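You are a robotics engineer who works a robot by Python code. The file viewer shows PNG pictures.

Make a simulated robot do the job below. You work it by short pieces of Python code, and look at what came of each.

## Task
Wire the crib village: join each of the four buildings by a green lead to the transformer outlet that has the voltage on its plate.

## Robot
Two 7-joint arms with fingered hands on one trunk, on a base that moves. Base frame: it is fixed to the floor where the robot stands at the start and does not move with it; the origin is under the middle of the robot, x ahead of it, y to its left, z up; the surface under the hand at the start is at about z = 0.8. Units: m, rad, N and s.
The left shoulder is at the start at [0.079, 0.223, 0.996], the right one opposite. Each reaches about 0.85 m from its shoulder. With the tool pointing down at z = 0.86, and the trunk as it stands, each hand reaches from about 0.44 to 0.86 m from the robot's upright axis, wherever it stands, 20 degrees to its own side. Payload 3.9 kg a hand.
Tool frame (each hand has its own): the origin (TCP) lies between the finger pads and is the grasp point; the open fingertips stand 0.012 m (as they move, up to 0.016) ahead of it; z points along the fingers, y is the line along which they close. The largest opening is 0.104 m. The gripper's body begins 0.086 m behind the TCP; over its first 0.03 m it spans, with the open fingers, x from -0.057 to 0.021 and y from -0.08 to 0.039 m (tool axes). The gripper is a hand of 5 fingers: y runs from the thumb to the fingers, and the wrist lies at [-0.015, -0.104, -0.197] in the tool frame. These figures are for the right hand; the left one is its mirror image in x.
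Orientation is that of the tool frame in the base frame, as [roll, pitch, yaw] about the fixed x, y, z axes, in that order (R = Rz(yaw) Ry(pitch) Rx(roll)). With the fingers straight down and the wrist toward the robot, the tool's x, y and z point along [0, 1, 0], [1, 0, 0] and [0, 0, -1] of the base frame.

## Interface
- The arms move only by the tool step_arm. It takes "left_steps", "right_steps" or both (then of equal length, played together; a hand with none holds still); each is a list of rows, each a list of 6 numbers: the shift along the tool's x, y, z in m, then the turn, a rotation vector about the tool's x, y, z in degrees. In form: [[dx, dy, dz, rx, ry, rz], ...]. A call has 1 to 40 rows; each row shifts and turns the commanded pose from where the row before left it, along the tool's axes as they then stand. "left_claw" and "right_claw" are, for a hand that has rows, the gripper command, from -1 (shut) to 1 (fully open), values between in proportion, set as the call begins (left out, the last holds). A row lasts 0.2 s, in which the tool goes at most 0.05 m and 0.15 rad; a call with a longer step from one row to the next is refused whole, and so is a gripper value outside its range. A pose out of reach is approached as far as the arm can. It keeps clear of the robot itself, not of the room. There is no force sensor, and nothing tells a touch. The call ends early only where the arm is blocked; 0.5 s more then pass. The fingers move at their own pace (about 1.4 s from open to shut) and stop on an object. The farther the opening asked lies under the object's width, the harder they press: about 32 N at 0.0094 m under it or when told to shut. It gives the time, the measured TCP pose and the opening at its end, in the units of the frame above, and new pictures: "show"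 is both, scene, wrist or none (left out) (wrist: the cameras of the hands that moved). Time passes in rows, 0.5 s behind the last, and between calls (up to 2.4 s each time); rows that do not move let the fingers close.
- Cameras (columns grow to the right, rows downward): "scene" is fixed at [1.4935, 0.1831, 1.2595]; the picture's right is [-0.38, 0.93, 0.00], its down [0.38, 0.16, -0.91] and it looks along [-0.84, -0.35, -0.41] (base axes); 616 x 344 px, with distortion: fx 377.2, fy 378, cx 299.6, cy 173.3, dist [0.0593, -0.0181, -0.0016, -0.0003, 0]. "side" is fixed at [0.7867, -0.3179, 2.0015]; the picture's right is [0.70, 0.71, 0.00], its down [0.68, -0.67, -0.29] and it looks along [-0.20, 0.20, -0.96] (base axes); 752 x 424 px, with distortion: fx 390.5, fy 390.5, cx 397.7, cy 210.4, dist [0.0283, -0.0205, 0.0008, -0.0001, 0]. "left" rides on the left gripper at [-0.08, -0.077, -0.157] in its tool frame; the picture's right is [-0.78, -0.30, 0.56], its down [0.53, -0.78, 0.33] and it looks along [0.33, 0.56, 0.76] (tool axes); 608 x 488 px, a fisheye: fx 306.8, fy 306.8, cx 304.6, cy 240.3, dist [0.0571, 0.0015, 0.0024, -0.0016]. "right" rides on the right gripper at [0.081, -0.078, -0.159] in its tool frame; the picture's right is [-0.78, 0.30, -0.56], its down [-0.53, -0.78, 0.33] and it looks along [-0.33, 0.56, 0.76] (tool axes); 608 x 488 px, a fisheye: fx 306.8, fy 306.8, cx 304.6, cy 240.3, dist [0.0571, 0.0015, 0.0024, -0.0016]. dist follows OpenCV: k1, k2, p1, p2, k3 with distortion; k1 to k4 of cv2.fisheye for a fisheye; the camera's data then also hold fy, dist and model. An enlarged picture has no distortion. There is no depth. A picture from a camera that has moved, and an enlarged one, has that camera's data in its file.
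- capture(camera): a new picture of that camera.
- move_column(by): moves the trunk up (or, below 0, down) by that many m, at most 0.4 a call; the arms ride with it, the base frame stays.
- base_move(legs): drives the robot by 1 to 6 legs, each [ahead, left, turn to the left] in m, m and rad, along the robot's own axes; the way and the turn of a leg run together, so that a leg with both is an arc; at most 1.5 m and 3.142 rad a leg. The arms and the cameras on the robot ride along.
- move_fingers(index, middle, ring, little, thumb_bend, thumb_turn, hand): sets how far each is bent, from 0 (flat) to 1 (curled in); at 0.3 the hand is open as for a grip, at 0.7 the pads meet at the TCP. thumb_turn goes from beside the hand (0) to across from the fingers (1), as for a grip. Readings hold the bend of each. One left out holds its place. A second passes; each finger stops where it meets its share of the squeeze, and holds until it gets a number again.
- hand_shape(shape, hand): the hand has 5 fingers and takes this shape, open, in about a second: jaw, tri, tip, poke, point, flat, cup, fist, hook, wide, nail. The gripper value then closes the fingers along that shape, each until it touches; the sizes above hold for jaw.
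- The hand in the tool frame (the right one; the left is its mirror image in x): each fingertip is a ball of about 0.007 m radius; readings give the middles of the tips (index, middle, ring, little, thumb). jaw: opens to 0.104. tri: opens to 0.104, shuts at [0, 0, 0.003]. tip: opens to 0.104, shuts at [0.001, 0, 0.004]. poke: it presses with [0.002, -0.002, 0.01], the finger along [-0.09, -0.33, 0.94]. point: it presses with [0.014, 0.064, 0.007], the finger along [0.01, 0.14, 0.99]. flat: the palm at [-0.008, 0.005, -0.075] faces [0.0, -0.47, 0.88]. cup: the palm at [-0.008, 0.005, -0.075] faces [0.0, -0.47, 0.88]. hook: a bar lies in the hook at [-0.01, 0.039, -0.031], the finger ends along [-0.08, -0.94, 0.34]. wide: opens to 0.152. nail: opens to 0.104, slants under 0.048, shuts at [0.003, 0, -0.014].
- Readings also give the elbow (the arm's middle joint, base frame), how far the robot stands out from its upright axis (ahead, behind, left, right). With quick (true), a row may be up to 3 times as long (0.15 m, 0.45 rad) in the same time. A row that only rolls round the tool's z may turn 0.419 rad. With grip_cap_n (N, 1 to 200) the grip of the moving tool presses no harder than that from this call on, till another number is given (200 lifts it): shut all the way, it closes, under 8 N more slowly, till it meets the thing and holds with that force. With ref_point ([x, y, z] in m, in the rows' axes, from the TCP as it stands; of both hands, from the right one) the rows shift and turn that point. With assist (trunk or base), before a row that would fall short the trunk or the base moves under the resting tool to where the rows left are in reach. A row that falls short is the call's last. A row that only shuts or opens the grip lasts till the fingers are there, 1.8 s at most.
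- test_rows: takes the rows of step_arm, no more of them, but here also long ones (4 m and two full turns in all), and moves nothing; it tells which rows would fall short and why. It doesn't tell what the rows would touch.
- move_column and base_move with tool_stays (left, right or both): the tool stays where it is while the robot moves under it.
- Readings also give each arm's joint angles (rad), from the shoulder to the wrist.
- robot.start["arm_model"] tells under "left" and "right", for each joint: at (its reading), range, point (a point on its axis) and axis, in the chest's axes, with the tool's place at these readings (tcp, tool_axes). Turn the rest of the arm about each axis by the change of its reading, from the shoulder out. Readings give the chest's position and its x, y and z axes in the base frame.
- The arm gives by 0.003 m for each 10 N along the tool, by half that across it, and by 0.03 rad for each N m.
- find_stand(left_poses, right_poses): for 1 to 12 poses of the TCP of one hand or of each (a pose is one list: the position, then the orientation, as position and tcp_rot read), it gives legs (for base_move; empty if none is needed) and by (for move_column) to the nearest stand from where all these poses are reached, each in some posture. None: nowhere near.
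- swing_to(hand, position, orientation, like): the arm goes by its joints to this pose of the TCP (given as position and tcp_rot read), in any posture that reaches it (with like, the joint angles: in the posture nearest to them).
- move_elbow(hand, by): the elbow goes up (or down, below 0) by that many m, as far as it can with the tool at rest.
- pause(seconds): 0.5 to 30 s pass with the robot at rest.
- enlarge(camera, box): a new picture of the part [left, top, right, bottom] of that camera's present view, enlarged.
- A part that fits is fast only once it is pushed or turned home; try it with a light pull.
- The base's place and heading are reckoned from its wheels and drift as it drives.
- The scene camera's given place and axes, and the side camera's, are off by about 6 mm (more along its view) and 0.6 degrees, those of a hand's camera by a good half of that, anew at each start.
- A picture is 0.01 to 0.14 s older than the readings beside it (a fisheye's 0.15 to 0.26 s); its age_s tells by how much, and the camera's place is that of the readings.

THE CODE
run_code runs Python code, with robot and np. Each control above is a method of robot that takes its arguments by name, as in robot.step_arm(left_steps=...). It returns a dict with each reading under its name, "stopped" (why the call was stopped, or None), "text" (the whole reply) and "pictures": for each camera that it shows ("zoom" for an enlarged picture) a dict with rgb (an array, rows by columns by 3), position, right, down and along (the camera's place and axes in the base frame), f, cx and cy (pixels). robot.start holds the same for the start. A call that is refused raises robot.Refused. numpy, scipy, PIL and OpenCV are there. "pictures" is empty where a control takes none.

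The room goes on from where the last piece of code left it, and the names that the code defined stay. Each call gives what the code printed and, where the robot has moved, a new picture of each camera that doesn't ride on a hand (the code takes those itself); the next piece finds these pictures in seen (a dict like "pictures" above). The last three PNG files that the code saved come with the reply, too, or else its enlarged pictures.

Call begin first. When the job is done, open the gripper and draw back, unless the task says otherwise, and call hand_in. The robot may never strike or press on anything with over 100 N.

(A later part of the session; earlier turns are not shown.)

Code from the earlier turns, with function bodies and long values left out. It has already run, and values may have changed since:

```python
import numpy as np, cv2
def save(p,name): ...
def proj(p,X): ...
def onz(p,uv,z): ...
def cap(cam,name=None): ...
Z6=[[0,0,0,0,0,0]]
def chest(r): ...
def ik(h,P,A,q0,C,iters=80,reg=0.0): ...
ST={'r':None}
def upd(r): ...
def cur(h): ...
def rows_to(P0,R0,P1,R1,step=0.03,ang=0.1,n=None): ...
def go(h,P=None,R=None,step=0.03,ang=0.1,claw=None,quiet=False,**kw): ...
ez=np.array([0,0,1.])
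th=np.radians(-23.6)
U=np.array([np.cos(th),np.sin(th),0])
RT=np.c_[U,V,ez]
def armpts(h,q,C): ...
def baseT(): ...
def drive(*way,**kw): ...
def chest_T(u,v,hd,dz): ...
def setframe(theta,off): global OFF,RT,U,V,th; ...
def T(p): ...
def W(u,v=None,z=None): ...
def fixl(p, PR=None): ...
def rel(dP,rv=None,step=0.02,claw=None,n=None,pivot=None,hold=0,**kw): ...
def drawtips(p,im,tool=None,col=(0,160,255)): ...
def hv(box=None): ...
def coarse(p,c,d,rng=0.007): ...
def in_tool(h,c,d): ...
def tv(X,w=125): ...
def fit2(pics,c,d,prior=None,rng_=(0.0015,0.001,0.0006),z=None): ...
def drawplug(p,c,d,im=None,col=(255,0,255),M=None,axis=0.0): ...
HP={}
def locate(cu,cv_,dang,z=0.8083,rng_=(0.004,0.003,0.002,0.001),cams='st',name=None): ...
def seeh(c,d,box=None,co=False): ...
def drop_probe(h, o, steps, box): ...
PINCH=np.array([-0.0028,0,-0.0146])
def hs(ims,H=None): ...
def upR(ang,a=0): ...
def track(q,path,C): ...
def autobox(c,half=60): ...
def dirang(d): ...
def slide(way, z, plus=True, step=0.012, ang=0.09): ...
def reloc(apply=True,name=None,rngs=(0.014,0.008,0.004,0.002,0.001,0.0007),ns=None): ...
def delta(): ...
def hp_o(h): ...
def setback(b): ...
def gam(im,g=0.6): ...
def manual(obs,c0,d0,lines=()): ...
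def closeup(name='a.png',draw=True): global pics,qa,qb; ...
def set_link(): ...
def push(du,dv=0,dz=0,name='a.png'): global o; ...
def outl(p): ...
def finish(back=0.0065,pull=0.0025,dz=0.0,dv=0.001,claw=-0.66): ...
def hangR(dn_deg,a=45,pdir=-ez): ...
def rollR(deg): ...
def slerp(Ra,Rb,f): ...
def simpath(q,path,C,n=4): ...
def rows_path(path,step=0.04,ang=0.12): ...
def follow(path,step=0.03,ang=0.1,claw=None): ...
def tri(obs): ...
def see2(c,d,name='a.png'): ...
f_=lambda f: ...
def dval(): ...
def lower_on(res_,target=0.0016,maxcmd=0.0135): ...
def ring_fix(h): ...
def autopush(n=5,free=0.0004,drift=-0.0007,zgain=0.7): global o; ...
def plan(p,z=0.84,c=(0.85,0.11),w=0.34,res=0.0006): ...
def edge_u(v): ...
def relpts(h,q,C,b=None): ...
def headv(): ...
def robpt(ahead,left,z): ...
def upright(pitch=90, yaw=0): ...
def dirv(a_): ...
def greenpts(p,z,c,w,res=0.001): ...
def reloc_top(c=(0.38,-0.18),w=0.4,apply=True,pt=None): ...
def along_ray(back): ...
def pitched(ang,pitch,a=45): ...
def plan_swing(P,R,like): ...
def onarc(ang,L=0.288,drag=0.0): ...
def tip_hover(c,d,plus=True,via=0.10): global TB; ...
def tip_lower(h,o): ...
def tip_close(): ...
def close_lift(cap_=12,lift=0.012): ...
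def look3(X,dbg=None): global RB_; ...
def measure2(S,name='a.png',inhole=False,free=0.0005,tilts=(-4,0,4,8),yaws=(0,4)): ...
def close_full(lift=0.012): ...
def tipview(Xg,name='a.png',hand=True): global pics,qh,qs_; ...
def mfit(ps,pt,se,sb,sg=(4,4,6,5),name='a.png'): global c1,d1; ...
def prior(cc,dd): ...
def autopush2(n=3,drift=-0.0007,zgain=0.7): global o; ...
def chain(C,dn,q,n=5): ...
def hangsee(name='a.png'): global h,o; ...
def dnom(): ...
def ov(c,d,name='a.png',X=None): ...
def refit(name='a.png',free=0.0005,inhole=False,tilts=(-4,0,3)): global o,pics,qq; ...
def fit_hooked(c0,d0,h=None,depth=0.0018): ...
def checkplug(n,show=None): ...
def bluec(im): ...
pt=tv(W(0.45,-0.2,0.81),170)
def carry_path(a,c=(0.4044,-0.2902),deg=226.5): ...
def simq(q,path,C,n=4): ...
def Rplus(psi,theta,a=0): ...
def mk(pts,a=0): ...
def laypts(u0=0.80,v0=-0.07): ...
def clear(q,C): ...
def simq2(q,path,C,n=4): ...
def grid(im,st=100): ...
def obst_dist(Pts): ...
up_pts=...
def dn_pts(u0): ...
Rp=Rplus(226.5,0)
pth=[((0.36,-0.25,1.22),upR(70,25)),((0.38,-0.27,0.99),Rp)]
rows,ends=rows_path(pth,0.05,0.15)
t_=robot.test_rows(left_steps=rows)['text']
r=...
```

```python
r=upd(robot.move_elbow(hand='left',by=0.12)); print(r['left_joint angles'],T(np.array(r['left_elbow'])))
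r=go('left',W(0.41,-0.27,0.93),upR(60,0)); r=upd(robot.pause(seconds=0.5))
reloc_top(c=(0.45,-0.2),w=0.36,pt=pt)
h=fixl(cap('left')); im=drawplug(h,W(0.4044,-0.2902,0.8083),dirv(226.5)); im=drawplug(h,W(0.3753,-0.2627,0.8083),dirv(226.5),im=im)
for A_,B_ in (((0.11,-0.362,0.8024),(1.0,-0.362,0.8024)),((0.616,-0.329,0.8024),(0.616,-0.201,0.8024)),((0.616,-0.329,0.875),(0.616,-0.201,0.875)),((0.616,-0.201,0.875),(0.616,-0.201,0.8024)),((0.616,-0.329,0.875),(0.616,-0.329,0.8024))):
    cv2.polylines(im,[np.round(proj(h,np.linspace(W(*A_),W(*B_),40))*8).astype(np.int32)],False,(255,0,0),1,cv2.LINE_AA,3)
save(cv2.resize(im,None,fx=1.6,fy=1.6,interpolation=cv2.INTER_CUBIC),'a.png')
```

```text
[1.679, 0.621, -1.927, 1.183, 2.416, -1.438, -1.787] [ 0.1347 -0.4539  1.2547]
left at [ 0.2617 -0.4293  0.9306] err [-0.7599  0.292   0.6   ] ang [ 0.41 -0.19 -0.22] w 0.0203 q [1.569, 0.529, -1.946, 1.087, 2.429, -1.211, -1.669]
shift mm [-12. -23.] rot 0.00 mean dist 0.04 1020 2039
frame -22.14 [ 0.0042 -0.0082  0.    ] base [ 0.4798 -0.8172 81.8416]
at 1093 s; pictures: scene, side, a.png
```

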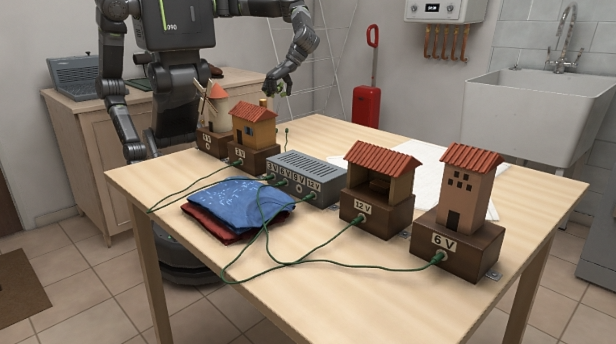

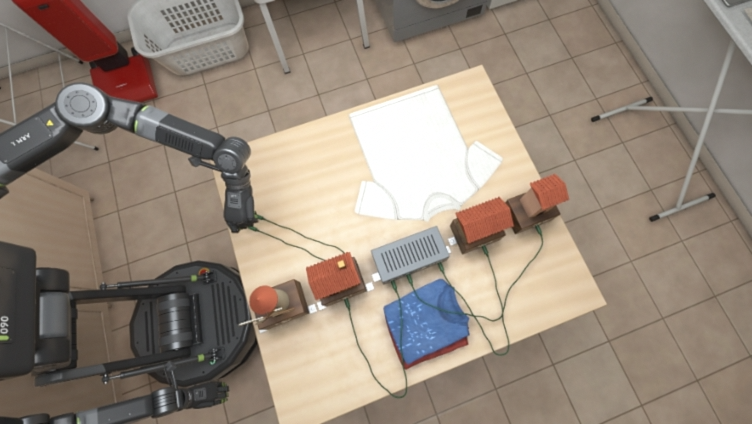

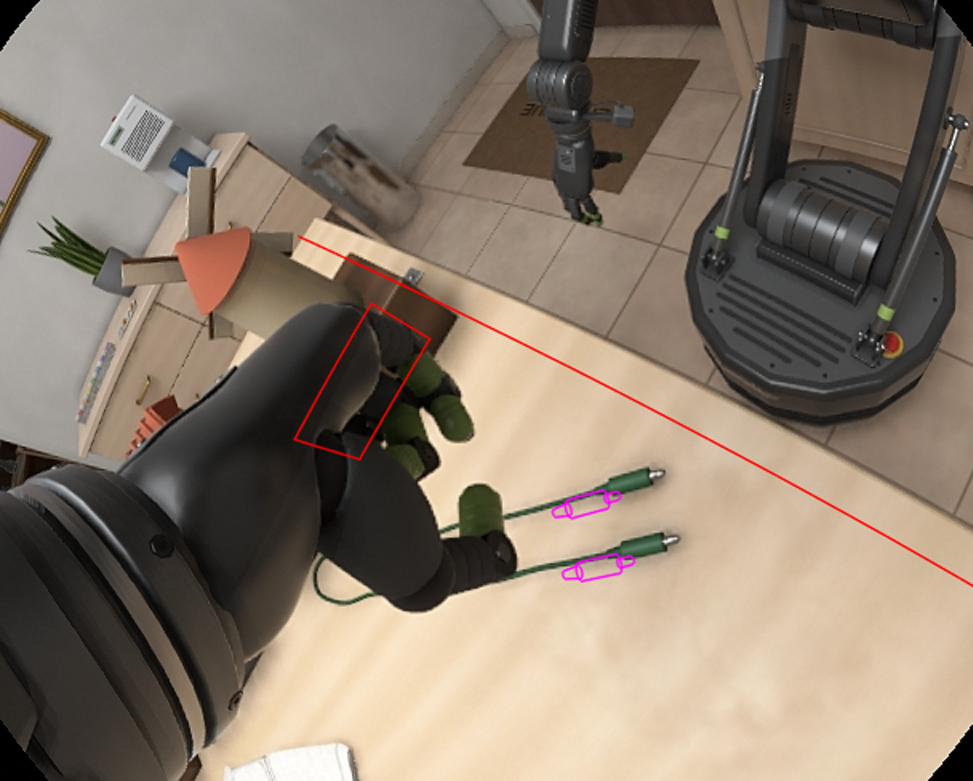

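```python
setframe(th,np.array([-0.0156,-0.025,0.0]))
def lane_overlay(name='a.png'):
    h=fixl(cap('left')); im=drawplug(h,W(0.4044,-0.2902,0.8083),dirv(226.5)); im=drawplug(h,W(0.3753,-0.2627,0.8083),dirv(226.5),im=im)
    im=cv2.resize(im,None,fx=2,fy=2,interpolation=cv2.INTER_CUBIC)
    for A_,B_ in (((0.11,-0.362,0.8024),(1.003,-0.362,0.8024)),((0.11,-0.362,0.8024),(0.11,0.3,0.8024)),((1.003,-0.362,0.8024),(1.003,0.0,0.8024)),((0.615,-0.33,0.8024),(0.615,-0.2,0.8024)),((0.615,-0.33,0.875),(0.615,-0.2,0.875)),((0.615,-0.33,0.875),(0.615,-0.33,0.8024)),((0.615,-0.33,0.875),(0.715,-0.33,0.875))):
        cv2.polylines(im,[np.round((proj(h,np.linspace(W(*A_),W(*B_),40))*2+0.5)*8).astype(np.int32)],False,(255,0,0),1,cv2.LINE_AA,3)
    save(im,name); return h
h=lane_overlay(); print(baseT())
```

```text
[ 0.4919 -0.7942 81.8416]
at 1093 s; pictures: a.png
```

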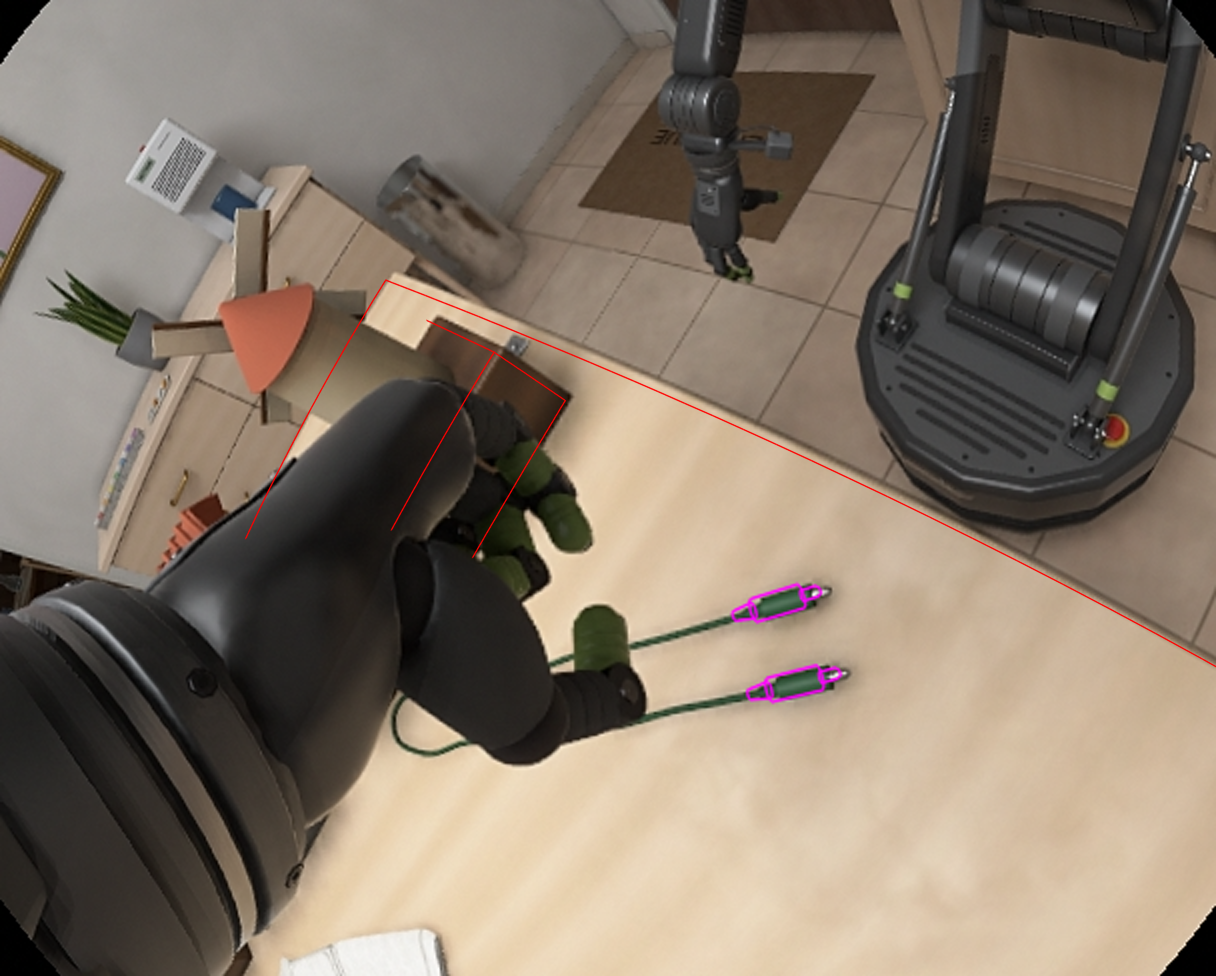

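```python
b=baseT(); C=chest(ST['r']); q0=np.array(ST['r']['left_joint angles'])
def chest_shift(C,du): return (C[0]+U*du,C[1])
path=[(tuple(T(cur('left')[0])),cur('left')[1])]+mk(up_pts)
ms,es,qq_,cl=simq2(q0,path,C,4); print(ms.round(2),es.max(),cl.round(2)); [print('  ',k.round(2),T(armpts('left',k,C)[1:3]).round(2).tolist()) for k in qq_]
qtop=qq_[-1]
dn2=[((0.83,-0.174,1.18),360,62),((0.89,-0.174,1.03),355,42),((0.935,-0.19,0.91),325,22),((0.935,-0.235,0.85),285,8),((0.905,-0.265,0.8083),250,0)]
for Dl in (0.47,0.55,0.63):
    C2=chest_shift(C,Dl); p2=mk([((0.36+Dl,-0.174,1.18),360,62)]+dn2)
    ms,es,q2_,cl=simq2(qtop,p2,C2,4); print(Dl,ms.round(2),es.max().round(4),cl.round(2)); [print('  ',k.round(2),T(armpts('left',k,C2)[1:3]).round(2).tolist()) for k in q2_]
```

```text
[0.44 0.4  0.18 0.   0.02] 7.450066373565003e-05 [0.14 0.14 0.16 0.19 0.26]
   [ 1.28  0.33 -1.95  0.71  2.4  -1.29 -2.06] [[0.22, -0.44, 1.14], [0.34, -0.21, 0.99]]
   [ 1.36  0.39 -1.96  0.79  2.46 -1.25 -1.71] [[0.2, -0.44, 1.16], [0.32, -0.2, 1.03]]
   [ 1.45  0.46 -1.94  0.68  2.68 -1.32 -1.06] [[0.18, -0.44, 1.19], [0.26, -0.16, 1.09]]
   [ 1.55  0.8  -1.84  1.08  2.85 -0.9  -0.36] [[0.08, -0.48, 1.22], [0.18, -0.21, 1.15]]
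   [ 2.    0.97 -2.15  1.54  2.71 -0.3   0.29] [[0.04, -0.53, 1.31], [0.19, -0.28, 1.25]]
0.47 [0.15 0.18 0.27 0.5  0.55] 0.0 [ 0.1   0.04  0.01 -0.01 -0.03]
   [ 2.    0.97 -2.15  1.54  2.71 -0.3   0.29] [[0.51, -0.53, 1.31], [0.66, -0.28, 1.25]]
   [ 1.9   0.66 -2.39  1.47  2.59 -0.1   0.29] [[0.58, -0.47, 1.31], [0.75, -0.27, 1.15]]
   [ 1.54  0.49 -2.1   1.12  2.38 -0.43 -0.21] [[0.64, -0.44, 1.21], [0.81, -0.23, 1.07]]
   [ 1.34  0.42 -1.87  0.95  2.31 -0.76 -0.99] [[0.66, -0.44, 1.16], [0.82, -0.22, 1.03]]
   [ 1.22  0.37 -1.77  0.77  2.29 -1.07 -1.68] [[0.68, -0.45, 1.12], [0.81, -0.21, 0.99]]
0.55 [0.13 0.17 0.34 0.44 0.5 ] 0.0 [ 0.1   0.04  0.02 -0.   -0.01]
   [ 1.95  1.11 -2.06  1.44  2.74 -0.5   0.16] [[0.56, -0.56, 1.29], [0.66, -0.28, 1.25]]
   [ 1.84  0.88 -2.26  1.45  2.55 -0.26  0.13] [[0.61, -0.5, 1.28], [0.75, -0.27, 1.15]]
   [ 1.51  0.66 -2.04  1.14  2.43 -0.51 -0.39] [[0.67, -0.46, 1.21], [0.81, -0.23, 1.07]]
   [ 1.33  0.59 -1.86  1.    2.36 -0.81 -1.12] [[0.69, -0.46, 1.16], [0.82, -0.22, 1.03]]
   [ 1.23  0.52 -1.78  0.82  2.33 -1.12 -1.79] [[0.71, -0.46, 1.13], [0.81, -0.21, 0.99]]
0.63 [0.07 0.11 0.26 0.34 0.42] 0.0 [0.1  0.04 0.02 0.01 0.01]
   [ 1.9   1.19 -2.    1.27  2.79 -0.72  0.03] [[0.62, -0.58, 1.27], [0.66, -0.28, 1.25]]
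   [ 1.76  1.03 -2.14  1.35  2.61 -0.45 -0.06] [[0.65, -0.53, 1.26], [0.75, -0.27, 1.15]]
   [ 1.49  0.79 -2.01  1.09  2.53 -0.63 -0.59] [[0.71, -0.48, 1.21], [0.81, -0.23, 1.07]]
   [ 1.33  0.71 -1.88  0.96  2.45 -0.9  -1.29] [[0.74, -0.48, 1.17], [0.82, -0.22, 1.03]]
   [ 1.23  0.63 -1.81  0.76  2.4  -1.21 -1.95] [[0.76, -0.47, 1.14], [0.81, -0.21, 0.99]]
at 1093 s; pictures: none, as the robot has not moved
```

```python
up_pts=[((0.4044,-0.2902,0.8083),226.5,0),((0.40,-0.28,0.85),245,8),((0.385,-0.24,0.94),285,30),((0.37,-0.195,1.06),330,52),((0.36,-0.174,1.18),360,58)]
res=[]
for bu,hd in ((0.42,60),(0.49,60),(0.42,70),(0.49,70),(0.49,82)):
  C=chest_T(bu,-0.785,hd,0.226); path=mk(up_pts)
  for q3 in (-0.9,-1.3,-1.7):
    q,e=ik('left',W(*path[0][0]),path[0][1],np.array([0.8-(q3+1)*0.7,0.7,q3,1.1,1.75-(q3+1)*0.7,-1.4,-1.8]),C,80)
    if e>1e-3: continue
    ms,es,qq_,cl=simq2(q,path,C,3)
    for Dl in (0.58,0.68):
        dn=[((0.36+Dl,-0.174,1.18),360,58),((0.90,-0.174,1.02),360,36),((0.93,-0.176,0.88),360,14),((0.94,-0.18,0.8083),360,0)]
        C2=chest_shift(C,Dl); m2,e2,q2_,c2=simq2(qq_[-1],mk(dn),C2,3)
        print((bu,hd,Dl),q.round(2),'m %.2f %.2f'%(ms.min(),m2.min()),'e %.3f'%max(es.max(),e2.max()),'cl',c2.round(2),q2_[-1].round(2),T(armpts('left',q2_[-1],C2)[1]).round(2))
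```

```text
(0.42, 60, 0.58) [ 0.69  0.78 -0.9   1.29  1.67 -1.36 -1.59] m 0.55 0.55 e 0.000 cl [ 0.05 -0.01 -0.02] [ 0.59  0.9  -0.98  1.63  0.36 -1.14  1.34] [ 0.66 -0.42  1.06]
(0.42, 60, 0.68) [ 0.69  0.78 -0.9   1.29  1.67 -1.36 -1.59] m 0.55 0.56 e 0.000 cl [0.06 0.02 0.02] [ 0.43  1.15 -0.91  1.69  0.43 -0.94  1.34] [ 0.7  -0.45  1.11]
(0.42, 60, 0.58) [ 0.91  0.86 -1.3   1.29  1.91 -1.17 -1.63] m 0.52 0.55 e 0.000 cl [ 0.06  0.   -0.01] [ 0.95  0.98 -1.5   1.63  0.45 -1.05  1.59] [ 0.67 -0.39  1.12]
(0.42, 60, 0.68) [ 0.91  0.86 -1.3   1.29  1.91 -1.17 -1.63] m 0.52 0.56 e 0.000 cl [0.06 0.03 0.03] [ 0.89  1.21 -1.52  1.69  0.45 -0.86  1.57] [ 0.71 -0.42  1.15]
(0.42, 60, 0.58) [ 1.16  0.87 -1.72  1.29  2.17 -1.02 -1.72] m 0.30 0.52 e 0.000 cl [0.06 0.02 0.02] [ 1.33  0.93 -2.05  1.63  0.52 -0.93  1.85] [ 0.7  -0.36  1.18]
(0.42, 60, 0.68) [ 1.16  0.87 -1.72  1.29  2.17 -1.02 -1.72] m 0.30 0.46 e 0.000 cl [0.06 0.04 0.04] [ 1.34  1.17 -2.11  1.69  0.44 -0.78  1.8 ] [ 0.73 -0.39  1.19]
(0.49, 60, 0.58) [ 0.59  0.93 -0.84  1.34  1.74 -1.36 -1.69] m 0.12 0.00 e 0.065 cl [0.06 0.05 0.09] [-1.15  2.57 -0.17  1.76  2.86  0.45  0.16] [ 0.85 -0.35  1.33]
(0.49, 60, 0.68) [ 0.59  0.93 -0.84  1.34  1.74 -1.36 -1.69] m 0.12 0.00 e 0.032 cl [0.06 0.05 0.11] [-1.15  2.35 -0.19  1.72  2.86  0.47 -0.04] [ 0.89 -0.35  1.31]
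(0.49, 60, 0.58) [ 0.85  1.01 -1.28  1.34  1.97 -1.19 -1.75] m 0.29 0.60 e 0.000 cl [0.06 0.01 0.01] [ 0.61  1.11 -1.11  1.68  0.42 -0.98  1.42] [ 0.69 -0.43  1.11]
(0.49, 60, 0.68) [ 0.85  1.01 -1.28  1.34  1.97 -1.19 -1.75] m 0.29 0.64 e 0.000 cl [0.06 0.05 0.05] [ 0.52  1.33 -1.14  1.67  0.47 -0.73  1.43] [ 0.74 -0.46  1.16]
(0.49, 60, 0.58) [ 1.13  1.02 -1.72  1.34  2.2  -1.05 -1.83] m 0.23 0.60 e 0.000 cl [0.06 0.03 0.02] [ 1.09  1.14 -1.76  1.68  0.46 -0.89  1.67] [ 0.7  -0.4   1.16]
(0.49, 60, 0.68) [ 1.13  1.02 -1.72  1.34  2.2  -1.05 -1.83] m 0.23 0.64 e 0.000 cl [0.06 0.05 0.06] [ 1.07  1.35 -1.8   1.67  0.44 -0.67  1.62] [ 0.75 -0.43  1.19]
(0.42, 70, 0.58) [ 0.84  0.53 -0.98  1.07  1.6  -1.44 -1.67] m 0.57 0.68 e 0.000 cl [ 0.04 -0.01 -0.01] [ 0.78  0.69 -1.14  1.47  0.38 -1.11  1.25] [ 0.68 -0.45  1.06]
(0.42, 70, 0.68) [ 0.84  0.53 -0.98  1.07  1.6  -1.44 -1.67] m 0.57 0.69 e 0.000 cl [0.05 0.02 0.02] [ 0.65  0.91 -1.02  1.55  0.45 -0.98  1.15] [ 0.71 -0.48  1.07]
(0.42, 70, 0.58) [ 1.01  0.59 -1.34  1.07  1.87 -1.28 -1.7 ] m 0.65 0.68 e 0.000 cl [ 0.05  0.01 -0.  ] [ 1.15  0.73 -1.73  1.47  0.54 -0.98  1.56] [ 0.68 -0.4   1.13]
(0.42, 70, 0.68) [ 1.01  0.59 -1.34  1.07  1.87 -1.28 -1.7 ] m 0.65 0.69 e 0.000 cl [0.06 0.03 0.03] [ 1.1   0.97 -1.7   1.55  0.53 -0.84  1.48] [ 0.71 -0.44  1.14]
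(0.42, 70, 0.58) [ 1.19  0.6  -1.72  1.07  2.17 -1.13 -1.77] m 0.12 0.03 e 0.000 cl [0.06 0.04 0.05] [ 1.54  0.57 -2.38  1.47  0.67 -0.76  1.96] [ 0.74 -0.37  1.21]
(0.42, 70, 0.68) [ 1.19  0.6  -1.72  1.07  2.17 -1.13 -1.77] m 0.12 0.00 e 0.000 cl [0.06 0.05 0.05] [ 1.52  0.85 -2.34  1.55  0.54 -0.68  1.86] [ 0.75 -0.4   1.21]
(0.49, 70, 0.58) [ 0.78  0.68 -0.94  1.15  1.65 -1.47 -1.74] m 0.53 0.72 e 0.000 cl [0.05 0.01 0.01] [ 0.7   0.86 -1.08  1.53  0.43 -1.02  1.19] [ 0.69 -0.47  1.07]
(0.49, 70, 0.68) [ 0.78  0.68 -0.94  1.15  1.65 -1.47 -1.74] m 0.53 0.75 e 0.000 cl [0.06 0.04 0.05] [ 0.56  1.06 -0.96  1.54  0.53 -0.84  1.07] [ 0.74 -0.5   1.09]
(0.49, 70, 0.58) [ 0.96  0.75 -1.32  1.15  1.9  -1.31 -1.78] m 0.51 0.72 e 0.000 cl [0.06 0.02 0.01] [ 1.05  0.91 -1.61  1.53  0.51 -0.91  1.46] [ 0.7  -0.43  1.13]
(0.49, 70, 0.68) [ 0.96  0.75 -1.32  1.15  1.9  -1.31 -1.78] m 0.51 0.76 e 0.000 cl [0.06 0.04 0.05] [ 0.98  1.12 -1.56  1.54  0.55 -0.73  1.34] [ 0.74 -0.47  1.15]
(0.49, 70, 0.58) [ 1.17  0.76 -1.71  1.15  2.17 -1.16 -1.86] m 0.25 0.43 e 0.000 cl [0.06 0.04 0.04] [ 1.4   0.84 -2.14  1.53  0.56 -0.78  1.75] [ 0.72 -0.4   1.19]
(0.49, 70, 0.68) [ 1.17  0.76 -1.71  1.15  2.17 -1.16 -1.86] m 0.25 0.42 e 0.000 cl [0.06 0.05 0.06] [ 1.36  1.07 -2.1   1.54  0.53 -0.63  1.6 ] [ 0.76 -0.44  1.19]
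(0.49, 82, 0.58) [ 0.94  0.36 -1.04  0.84  1.58 -1.55 -1.88] m 0.43 0.91 e 0.000 cl [0.04 0.01 0.03] [ 0.86  0.58 -1.19  1.32  0.46 -0.99  1.04] [ 0.72 -0.5   1.06]
(0.49, 82, 0.68) [ 0.94  0.36 -1.04  0.84  1.58 -1.55 -1.88] m 0.43 0.94 e 0.000 cl [0.05 0.04 0.06] [ 0.77  0.76 -1.07  1.35  0.57 -0.87  0.86] [ 0.76 -0.53  1.07]
(0.49, 82, 0.58) [ 1.06  0.4  -1.37  0.84  1.86 -1.42 -1.9 ] m 0.57 0.80 e 0.000 cl [0.05 0.02 0.03] [ 1.2   0.61 -1.77  1.32  0.62 -0.83  1.37] [ 0.72 -0.46  1.13]
(0.49, 82, 0.68) [ 1.06  0.4  -1.37  0.84  1.86 -1.42 -1.9 ] m 0.57 0.87 e 0.000 cl [0.06 0.05 0.05] [ 1.15  0.82 -1.7   1.35  0.67 -0.7   1.19] [ 0.76 -0.49  1.14]
(0.49, 82, 0.58) [ 1.2   0.4  -1.71  0.84  2.16 -1.3  -1.96] m 0.26 0.07 e 0.000 cl [0.06 0.05 0.05] [ 1.48  0.48 -2.3   1.32  0.73 -0.64  1.71] [ 0.75 -0.43  1.2 ]
(0.49, 82, 0.68) [ 1.2   0.4  -1.71  0.84  2.16 -1.3  -1.96] m 0.26 0.00 e 0.000 cl [0.06 0.05 0.07] [ 1.46  0.72 -2.26  1.35  0.69 -0.53  1.56] [ 0.78 -0.46  1.2 ]
at 1093 s; pictures: none, as the robot has not moved
```

```python
r=upd(robot.move_elbow(hand='left',by=-0.06)); print(r['left_joint angles'])
r=go('left',W(0.36,-0.2,0.96),Rp)
c,d=locate(0.4044,-0.2902,226.5,cams='t'); psi=dirang(d)%360
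Rg=Rplus(psi,0); Pg=c-d*0.004-Rg@PINCH
r=go('left',Pg+ez*0.07,Rg,claw=-0.62); r=go('left',Pg+ez*0.022,Rg,step=0.015); r=upd(robot.pause(seconds=0.5))
TB=autobox(c,70); h,o=seeh(c,d,TB,co=True); ct,dt_=in_tool(h,o['c'],o['d']); print('shift',((o['c']-c)@RT*1000).round(1),o['n'],(ct*1000).round(1),dt_.round(3))
save(drawtips(h,drawplug(h,o['c'],o['d'],M=o['M'][0])),'a.png')
```

```text
[1.316, 0.553, -1.436, 1.086, 2.021, -1.395, -1.525]
left at [ 0.2457 -0.3551  0.9572] err [ 3.215  -9.1761 -2.8   ] ang [-0.27 -0.19  1.94] w 0.0203 q [1.431, 0.19, -1.438, 0.195, 1.99, -1.806, -2.121]
plug [ 0.4044 -0.2902  0.8083] dir -133.5 [51] med 0.22
left at [ 0.2536 -0.4441  0.8617] err [-2.1973 -0.6958 -2.0076] ang [ 0.2   0.47 -0.49] w 0.0203 q [1.215, 0.454, -1.45, 0.939, 1.965, -1.473, -1.806]
left at [ 0.2574 -0.4453  0.8173] err [ 1.6027 -1.8958  1.5924] ang [-0.12 -0.24  0.02] w 0.0203 q [1.143, 0.384, -1.435, 0.791, 1.944, -1.443, -1.909]
shift [-2.5 -1.7 -4.4] [24] [-11.7  -2.1  12.5] [-1.    -0.021 -0.005]
at 1099 s; pictures: scene, side, a.png
```

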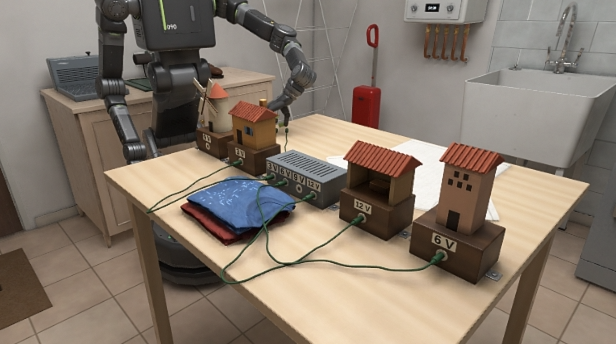

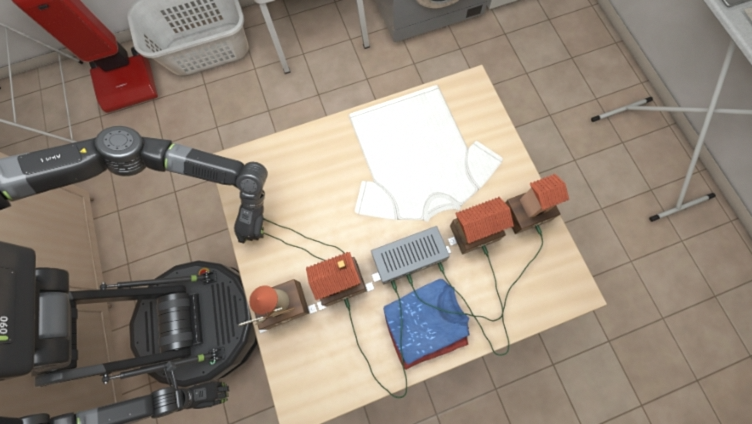

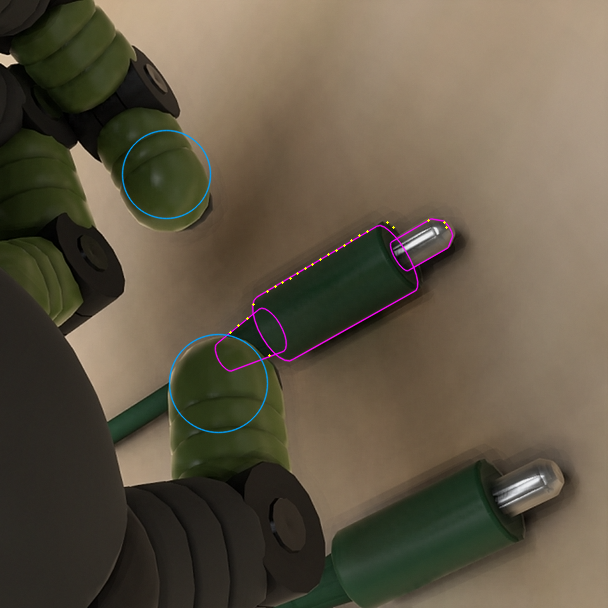

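```python
def seeup(c,d,box,sz=0.001):
    h=hv(box); best=None
    for dz in (-0.002,0,0.002):
        c0=onz(h,proj(h,coarse(h,c,d,0.005)[0]),c[2]+dz)
        k=fit2([h],c0,d,prior=lambda cc,dd:np.r_[(cc[2]-c[2])/sz,(dd-d)/0.03,(dd[2]-d[2])/0.005],rng_=(0.002,0.001,0.0006))
        if best is None or k['n'][0]-10*k['med']>best['n'][0]-10*best['med']: best=k
    HP['c'],HP['d']=in_tool(h,best['c'],best['d']); print(T(best['c']),best['n'],'%.2f'%best['med'],'rel pinch',((HP['c']-PINCH)*1000).round(1),HP['d'].round(3))
    hq=dict(h); hq['rgb']=gam(h['rgb'],0.7); save(drawtips(hq,drawplug(hq,best['c'],best['d'],M=best['M'][0])),'a.png'); return h,best
h,o=seeup(c,d,TB)
e=HP['c']-PINCH-np.array([-0.004,-0.001,0.009]); R0=cur('left')[1]
r=rel(R0@(e*[1,1,0]),step=0.005); r=rel(R0@(e*[0,0,1]),step=0.005,hold=1)
h,o=seeup(o['c'],o['d'],TB)
```

```text
[ 0.4004 -0.2923  0.8057] [27] 0.58 rel pinch [-10.2  -2.9  25.3] [-1.    -0.019 -0.005]
[ 0.3991 -0.2929  0.8056] [17] 0.46 rel pinch [-4.4 -1.1  9.8] [-1.    -0.028 -0.005]
at 1101 s; pictures: scene, side, a.png
```

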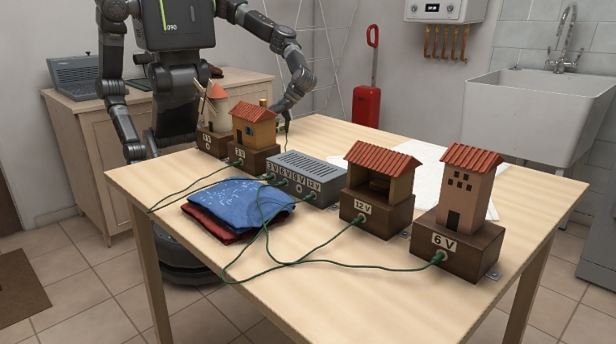

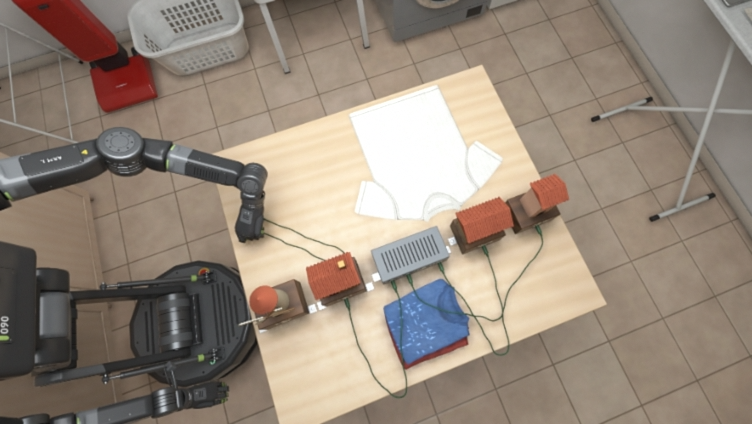

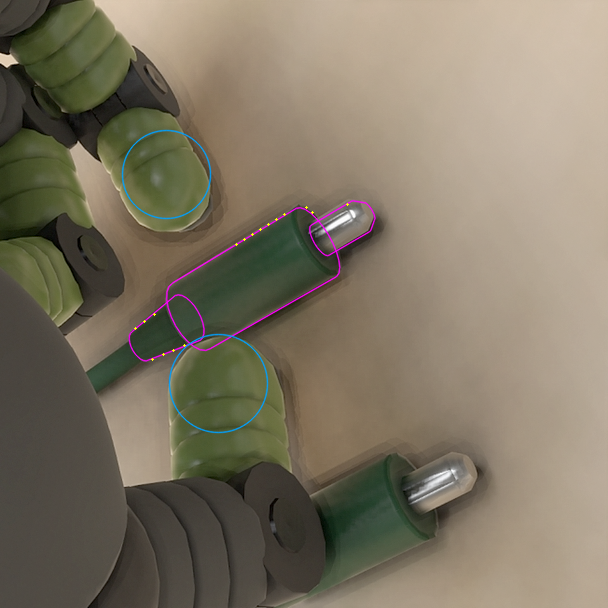

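```python
h,q_,o2=drop_probe(h,hp_o(h),[0.003,0.002,0.0015,0.0015],TB); print(((HP['c']-PINCH)*1000).round(1),np.array(ST['r']['left_fingertips'])[[0,4]].tolist())
hq=dict(q_); hq['rgb']=gam(q_['rgb'],0.7); save(drawplug(hq,HP['c'],HP['d']),'a.png')
```

```text
cmd 3.0 got 0.8 side [-0.1 -0.  -0. ] [20] z 0.7995
  cmd 5.0 got 0.8 side [0.1 0.  0. ] [20] z 0.7994
  cmd 6.5 got -0.0 side [-0.2  0.2 -0. ] [20] z 0.7993
  cmd 8.0 got 0.6 side [-0.1  0.  -0. ] [23] z 0.7989
[-4.6 -1.1  9.2] [[-0.0033, 0.0183, -0.0133], [-0.0029, -0.017, -0.0159]]
at 1104 s; pictures: scene, side, a.png
```

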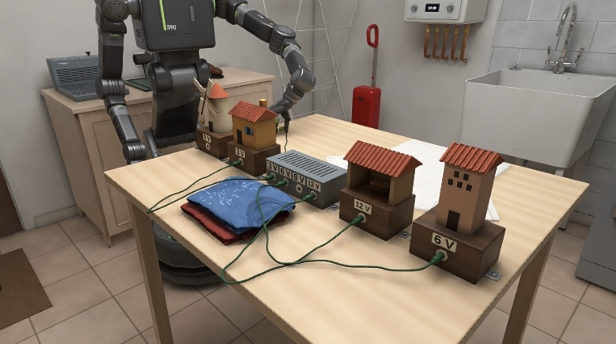

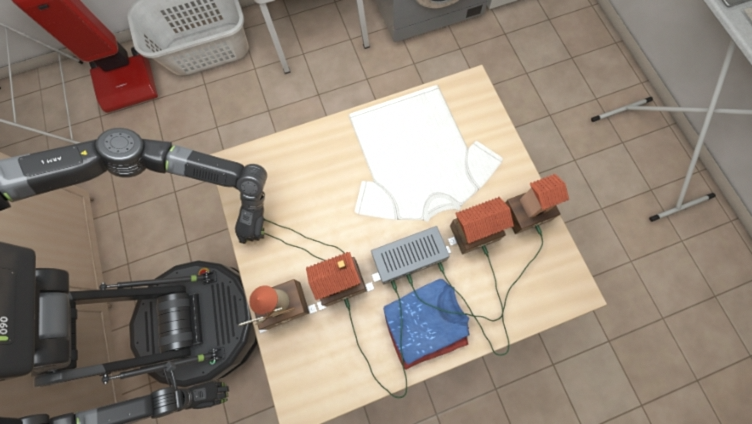

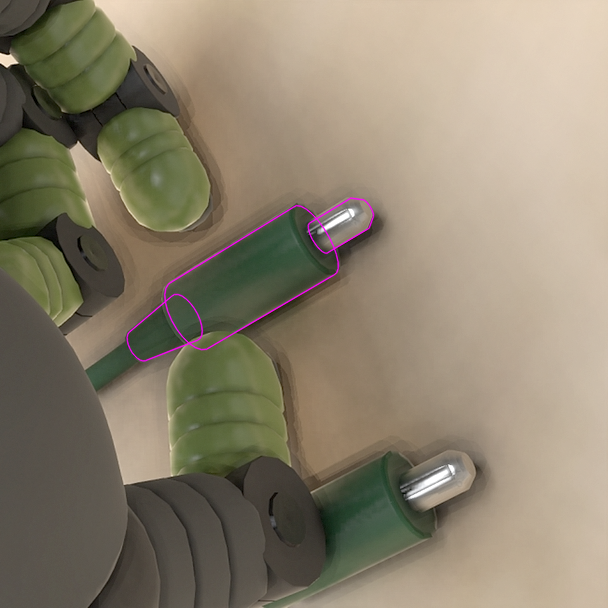

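```python
r=rel(ez*0.02,step=0.01); r=rel(ez*0.07,step=0.03)
r=upd(robot.hand_shape(shape='tip',hand='left'))
r=upd(robot.step_arm(left_steps=Z6,left_claw=-0.56))
c=W(0.3753-0.005,-0.2627-0.0027,0.8065); d=dirv(226.5)
res_=tip_hover(c,d,via=0.06)
h,o=res_; hq=dict(h); hq['rgb']=gam(h['rgb'],0.7); save(drawtips(hq,drawplug(hq,o['c'],o['d'])),'a.png')
```

```text
(np.float64(0.371), np.float64(-0.2647), np.float64(0.8702)) err 2.0 [1.241, 0.464, -1.44, 0.801, 1.991, -1.55, -1.925] elbow [ 0.18 -0.45  1.14] w 0.0236
(np.float64(0.371), np.float64(-0.2647), np.float64(0.8302)) err 1.6 [1.183, 0.401, -1.435, 0.686, 1.96, -1.518, -2.002] elbow [ 0.2  -0.45  1.12] w 0.0236
shift [ 2.5  0.8 -5.6] [38] plug in tool [ 0.1  1.5 28.5]
at 1111 s; pictures: scene, side, a.png
```

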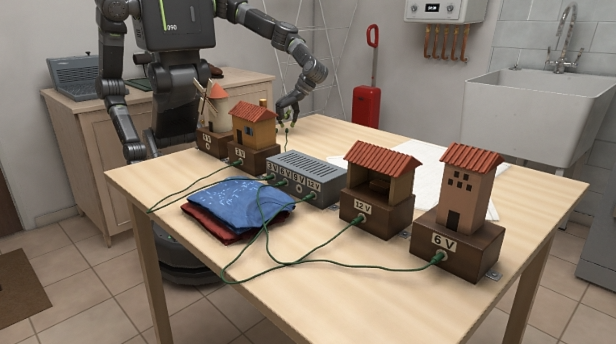

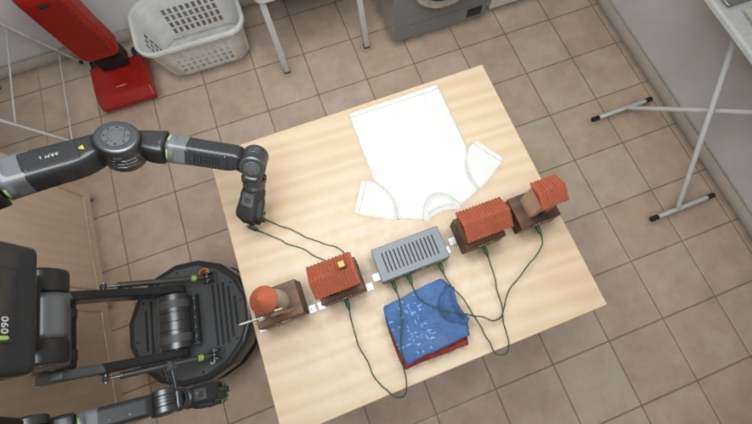

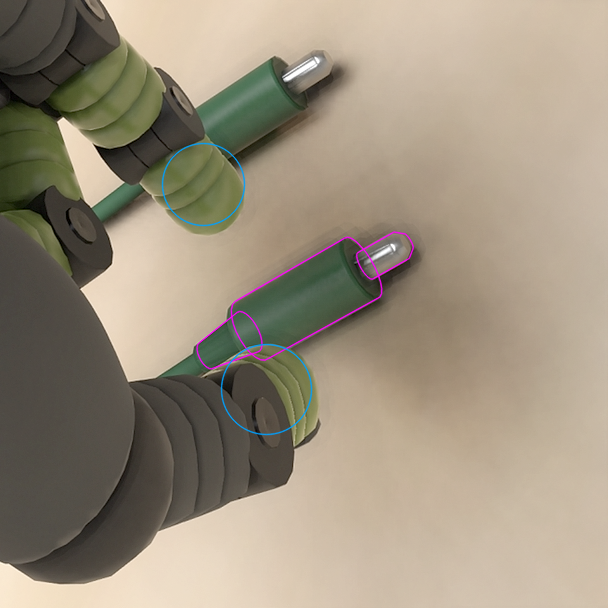

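```python
h,o=seeup(c,d,TB); ct=HP['c']
R0=cur('left')[1]; e=ct-np.array([-0.001,-0.0005,0.0145]); r=rel(R0@e,step=0.006,hold=1)
h,o=seeup(o['c'],o['d'],TB); print((HP['c']*1000).round(1))
stall=0; tot=0
while stall<1 and tot<0.009 and HP['c'][2]>0.008:
    z0=HP['c'][2]; s_=0.003 if z0>0.0135 else 0.002; h,q_,o2=drop_probe(h,hp_o(h),[s_],TB); tot+=s_; stall=stall+1 if (z0-HP['c'][2]<0.0005) else 0
print((HP['c']*1000).round(1))
P0,R0=cur('left'); print(robot.test_rows(left_steps=rows_to(P0,R0,P0+dirv(150)*0.032+ez*0.005,R0,0.012,0.09))['text'])
```

```text
[ 0.3732 -0.2622  0.8036] [33] 0.83 rel pinch [ 5.   0.2 40.4] [-1.    -0.007 -0.002]
[ 0.3721 -0.2651  0.803 ] [26] 0.64 rel pinch [-0.6  0.2 30. ] [-1.    -0.017 -0.003]
[-3.4  0.2 15.4]
  cmd 3.0 got 3.4 side [-0.1  0.2 -0. ] [26] z 0.8155
  cmd 2.0 got 1.0 side [ 0.2 -0.2  0. ] [25] z 0.8140
  cmd 2.0 got 3.5 side [ 0.1 -0.4  0. ] [26] z 0.8115
[-3.2 -0.3  7.5]
every row is in reach
left fingertips at the last pose, as now bent (base frame): [[0.219, -0.401, 0.812], [0.218, -0.377, 0.863], [0.231, -0.368, 0.871], [0.241, -0.362, 0.878], [0.204, -0.367, 0.814]]
at 1114 s; pictures: scene, side, a.png
```

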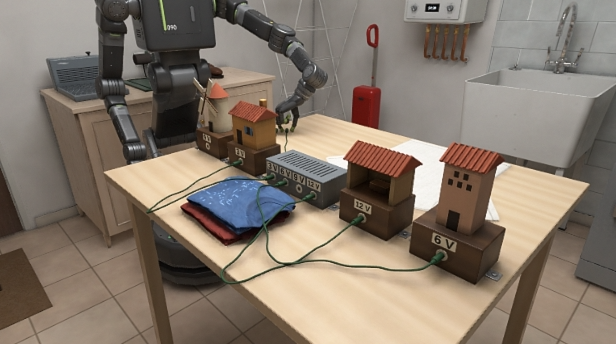

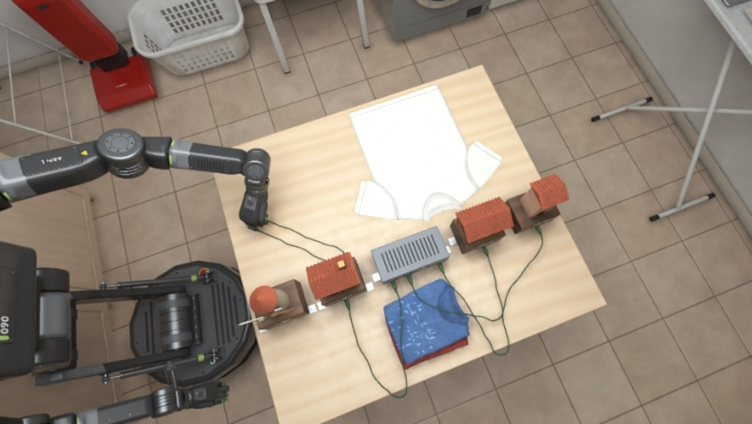

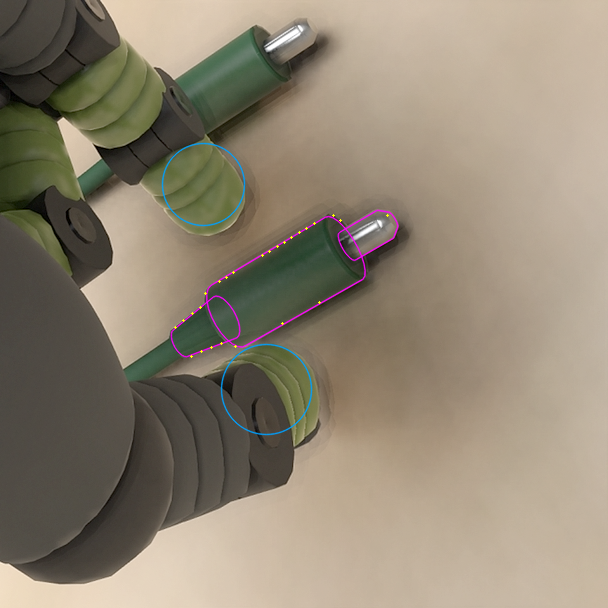

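```python
zc=tip_close()
r=rel(dirv(150)*0.034,step=0.008,hold=1); print(r['left_grip_width'],r['left_joint angles'])
r=rel(-ez*0.0035,step=0.003); r=upd(robot.step_arm(left_steps=Z6,left_claw=-0.56))
r=rel(ez*0.03,step=0.015)
r=go('left',W(0.41,-0.31,0.93),Rp)
r=upd(robot.hand_shape(shape='nail',hand='left')); r=upd(robot.step_arm(left_steps=Z6,left_claw=-0.62))
h=lane_overlay()
```

```text
closed 0.0076
lifted 0.0074
0.0074 [1.189, 0.284, -1.412, 0.347, 1.936, -1.6, -2.21]
left at [ 0.2488 -0.4657  0.9303] err [1.4563 0.9566 0.3   ] ang [-0.51  0.21 -0.41] w 0.0222 q [1.297, 0.565, -1.426, 1.19, 2.007, -1.504, -1.628]
at 1128 s; pictures: scene, side, a.png
```

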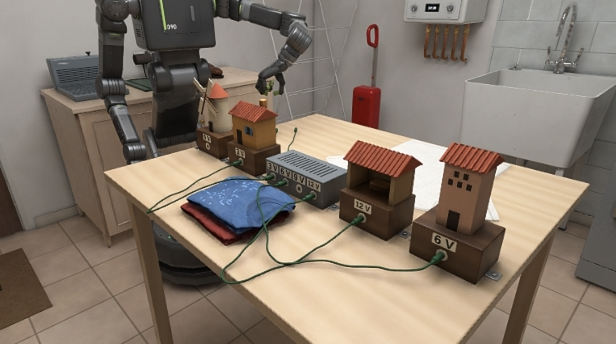

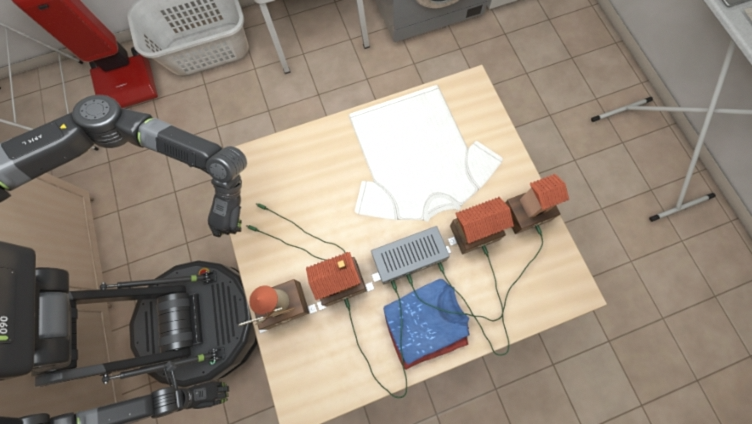

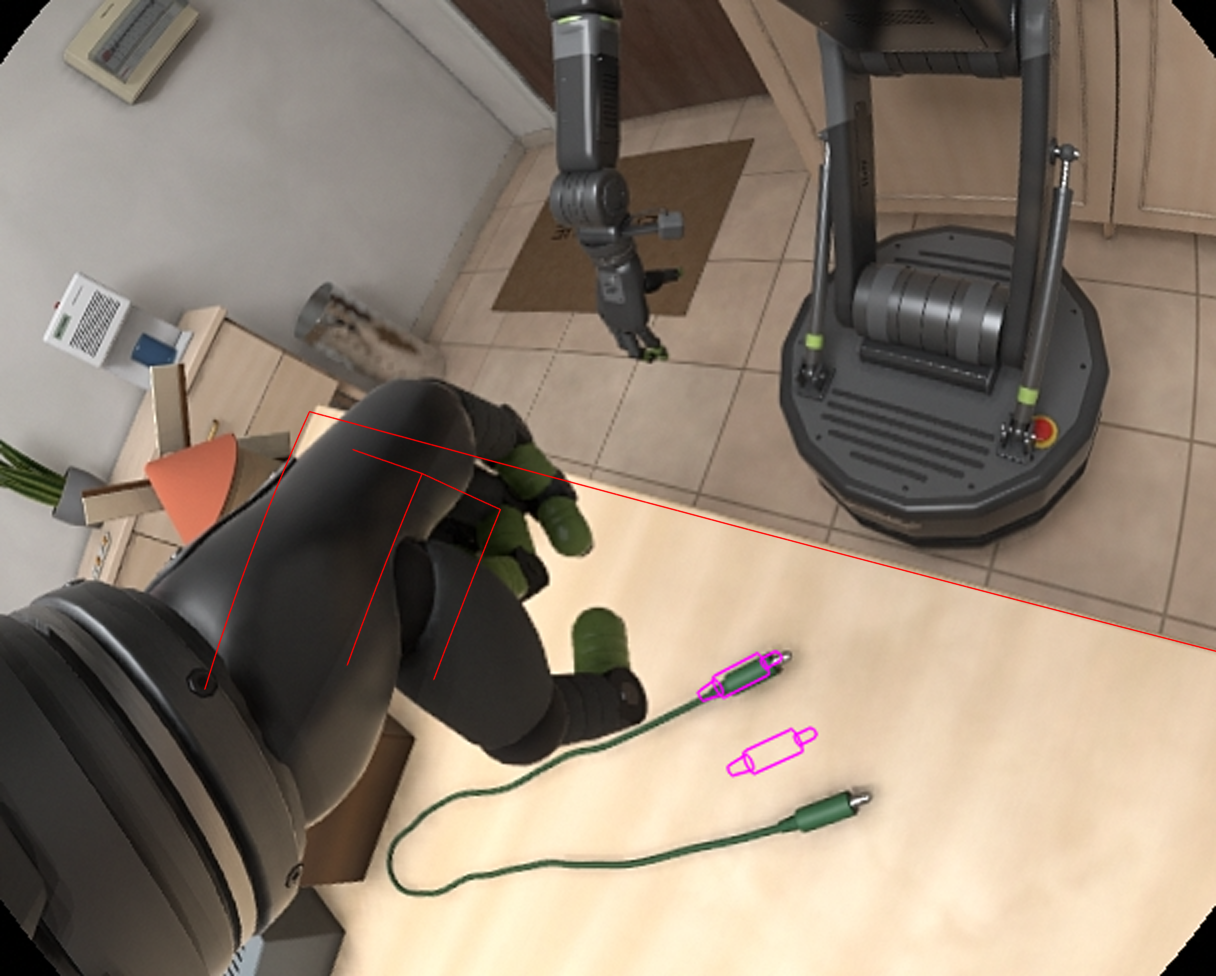

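```python
c=W(0.399,-0.293,0.8045); d=dirv(226.5); Rg=Rplus(227.5,0); Pg=c-d*0.004-Rg@PINCH
r=go('left',Pg+ez*0.022,Rg,step=0.02); r=upd(robot.pause(seconds=0.5))
TB=autobox(c,70); h,o=seeup(c,d,TB)
e=HP['c']-PINCH-np.array([-0.004,-0.001,0.009]); R0=cur('left')[1]
r=rel(R0@(e*[1,1,0]),step=0.005); r=rel(R0@(e*[0,0,1]),step=0.005,hold=1)
h,o=seeup(o['c'],o['d'],TB)
stall=0; tot=0
while stall<1 and tot<0.012 and (HP['c']-PINCH)[2]>0.0012:
    z0=(HP['c']-PINCH)[2]; s_=0.003 if z0>0.005 else 0.0015; h,q_,o2=drop_probe(h,hp_o(h),[s_],TB); tot+=s_; stall=stall+1 if (z0-(HP['c']-PINCH)[2]<0.0004) else 0
print(((HP['c']-PINCH)*1000).round(1),np.array(ST['r']['left_fingertips'])[[0,4]].tolist())
hq=dict(q_); hq['rgb']=gam(q_['rgb'],0.7); save(drawplug(hq,HP['c'],HP['d']),'a.png')
```

```text
left at [ 0.2483 -0.4446  0.8118] err [-1.4354 -0.6846 -0.1   ] ang [ 0.36 -0.27  0.42] w 0.0198 q [1.134, 0.422, -1.445, 0.841, 1.948, -1.408, -1.888]
[ 0.4005 -0.2925  0.804 ] [22] 0.58 rel pinch [-1.9  0.6 22.6] [-0.999 -0.043 -0.007]
[ 0.4015 -0.2931  0.8028] [25] 0.31 rel pinch [-4.4  0.3 11.2] [-0.999 -0.037 -0.007]
  cmd 3.0 got 3.0 side [-0.6  0.3 -0. ] [17] z 0.7969
  cmd 3.0 got 1.8 side [ 0.3 -0.2  0. ] [16] z 0.7942
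  cmd 3.0 got 1.4 side [-0.1  0.1 -0. ] [16] z 0.7927
  cmd 3.0 got 0.2 side [ 0.3 -0.3  0. ] [15] z 0.7923
[-4.4  0.4  4.8] [[-0.0023, 0.0162, -0.0149], [-0.0022, -0.0177, -0.0153]]
at 1135 s; pictures: scene, side, a.png
```

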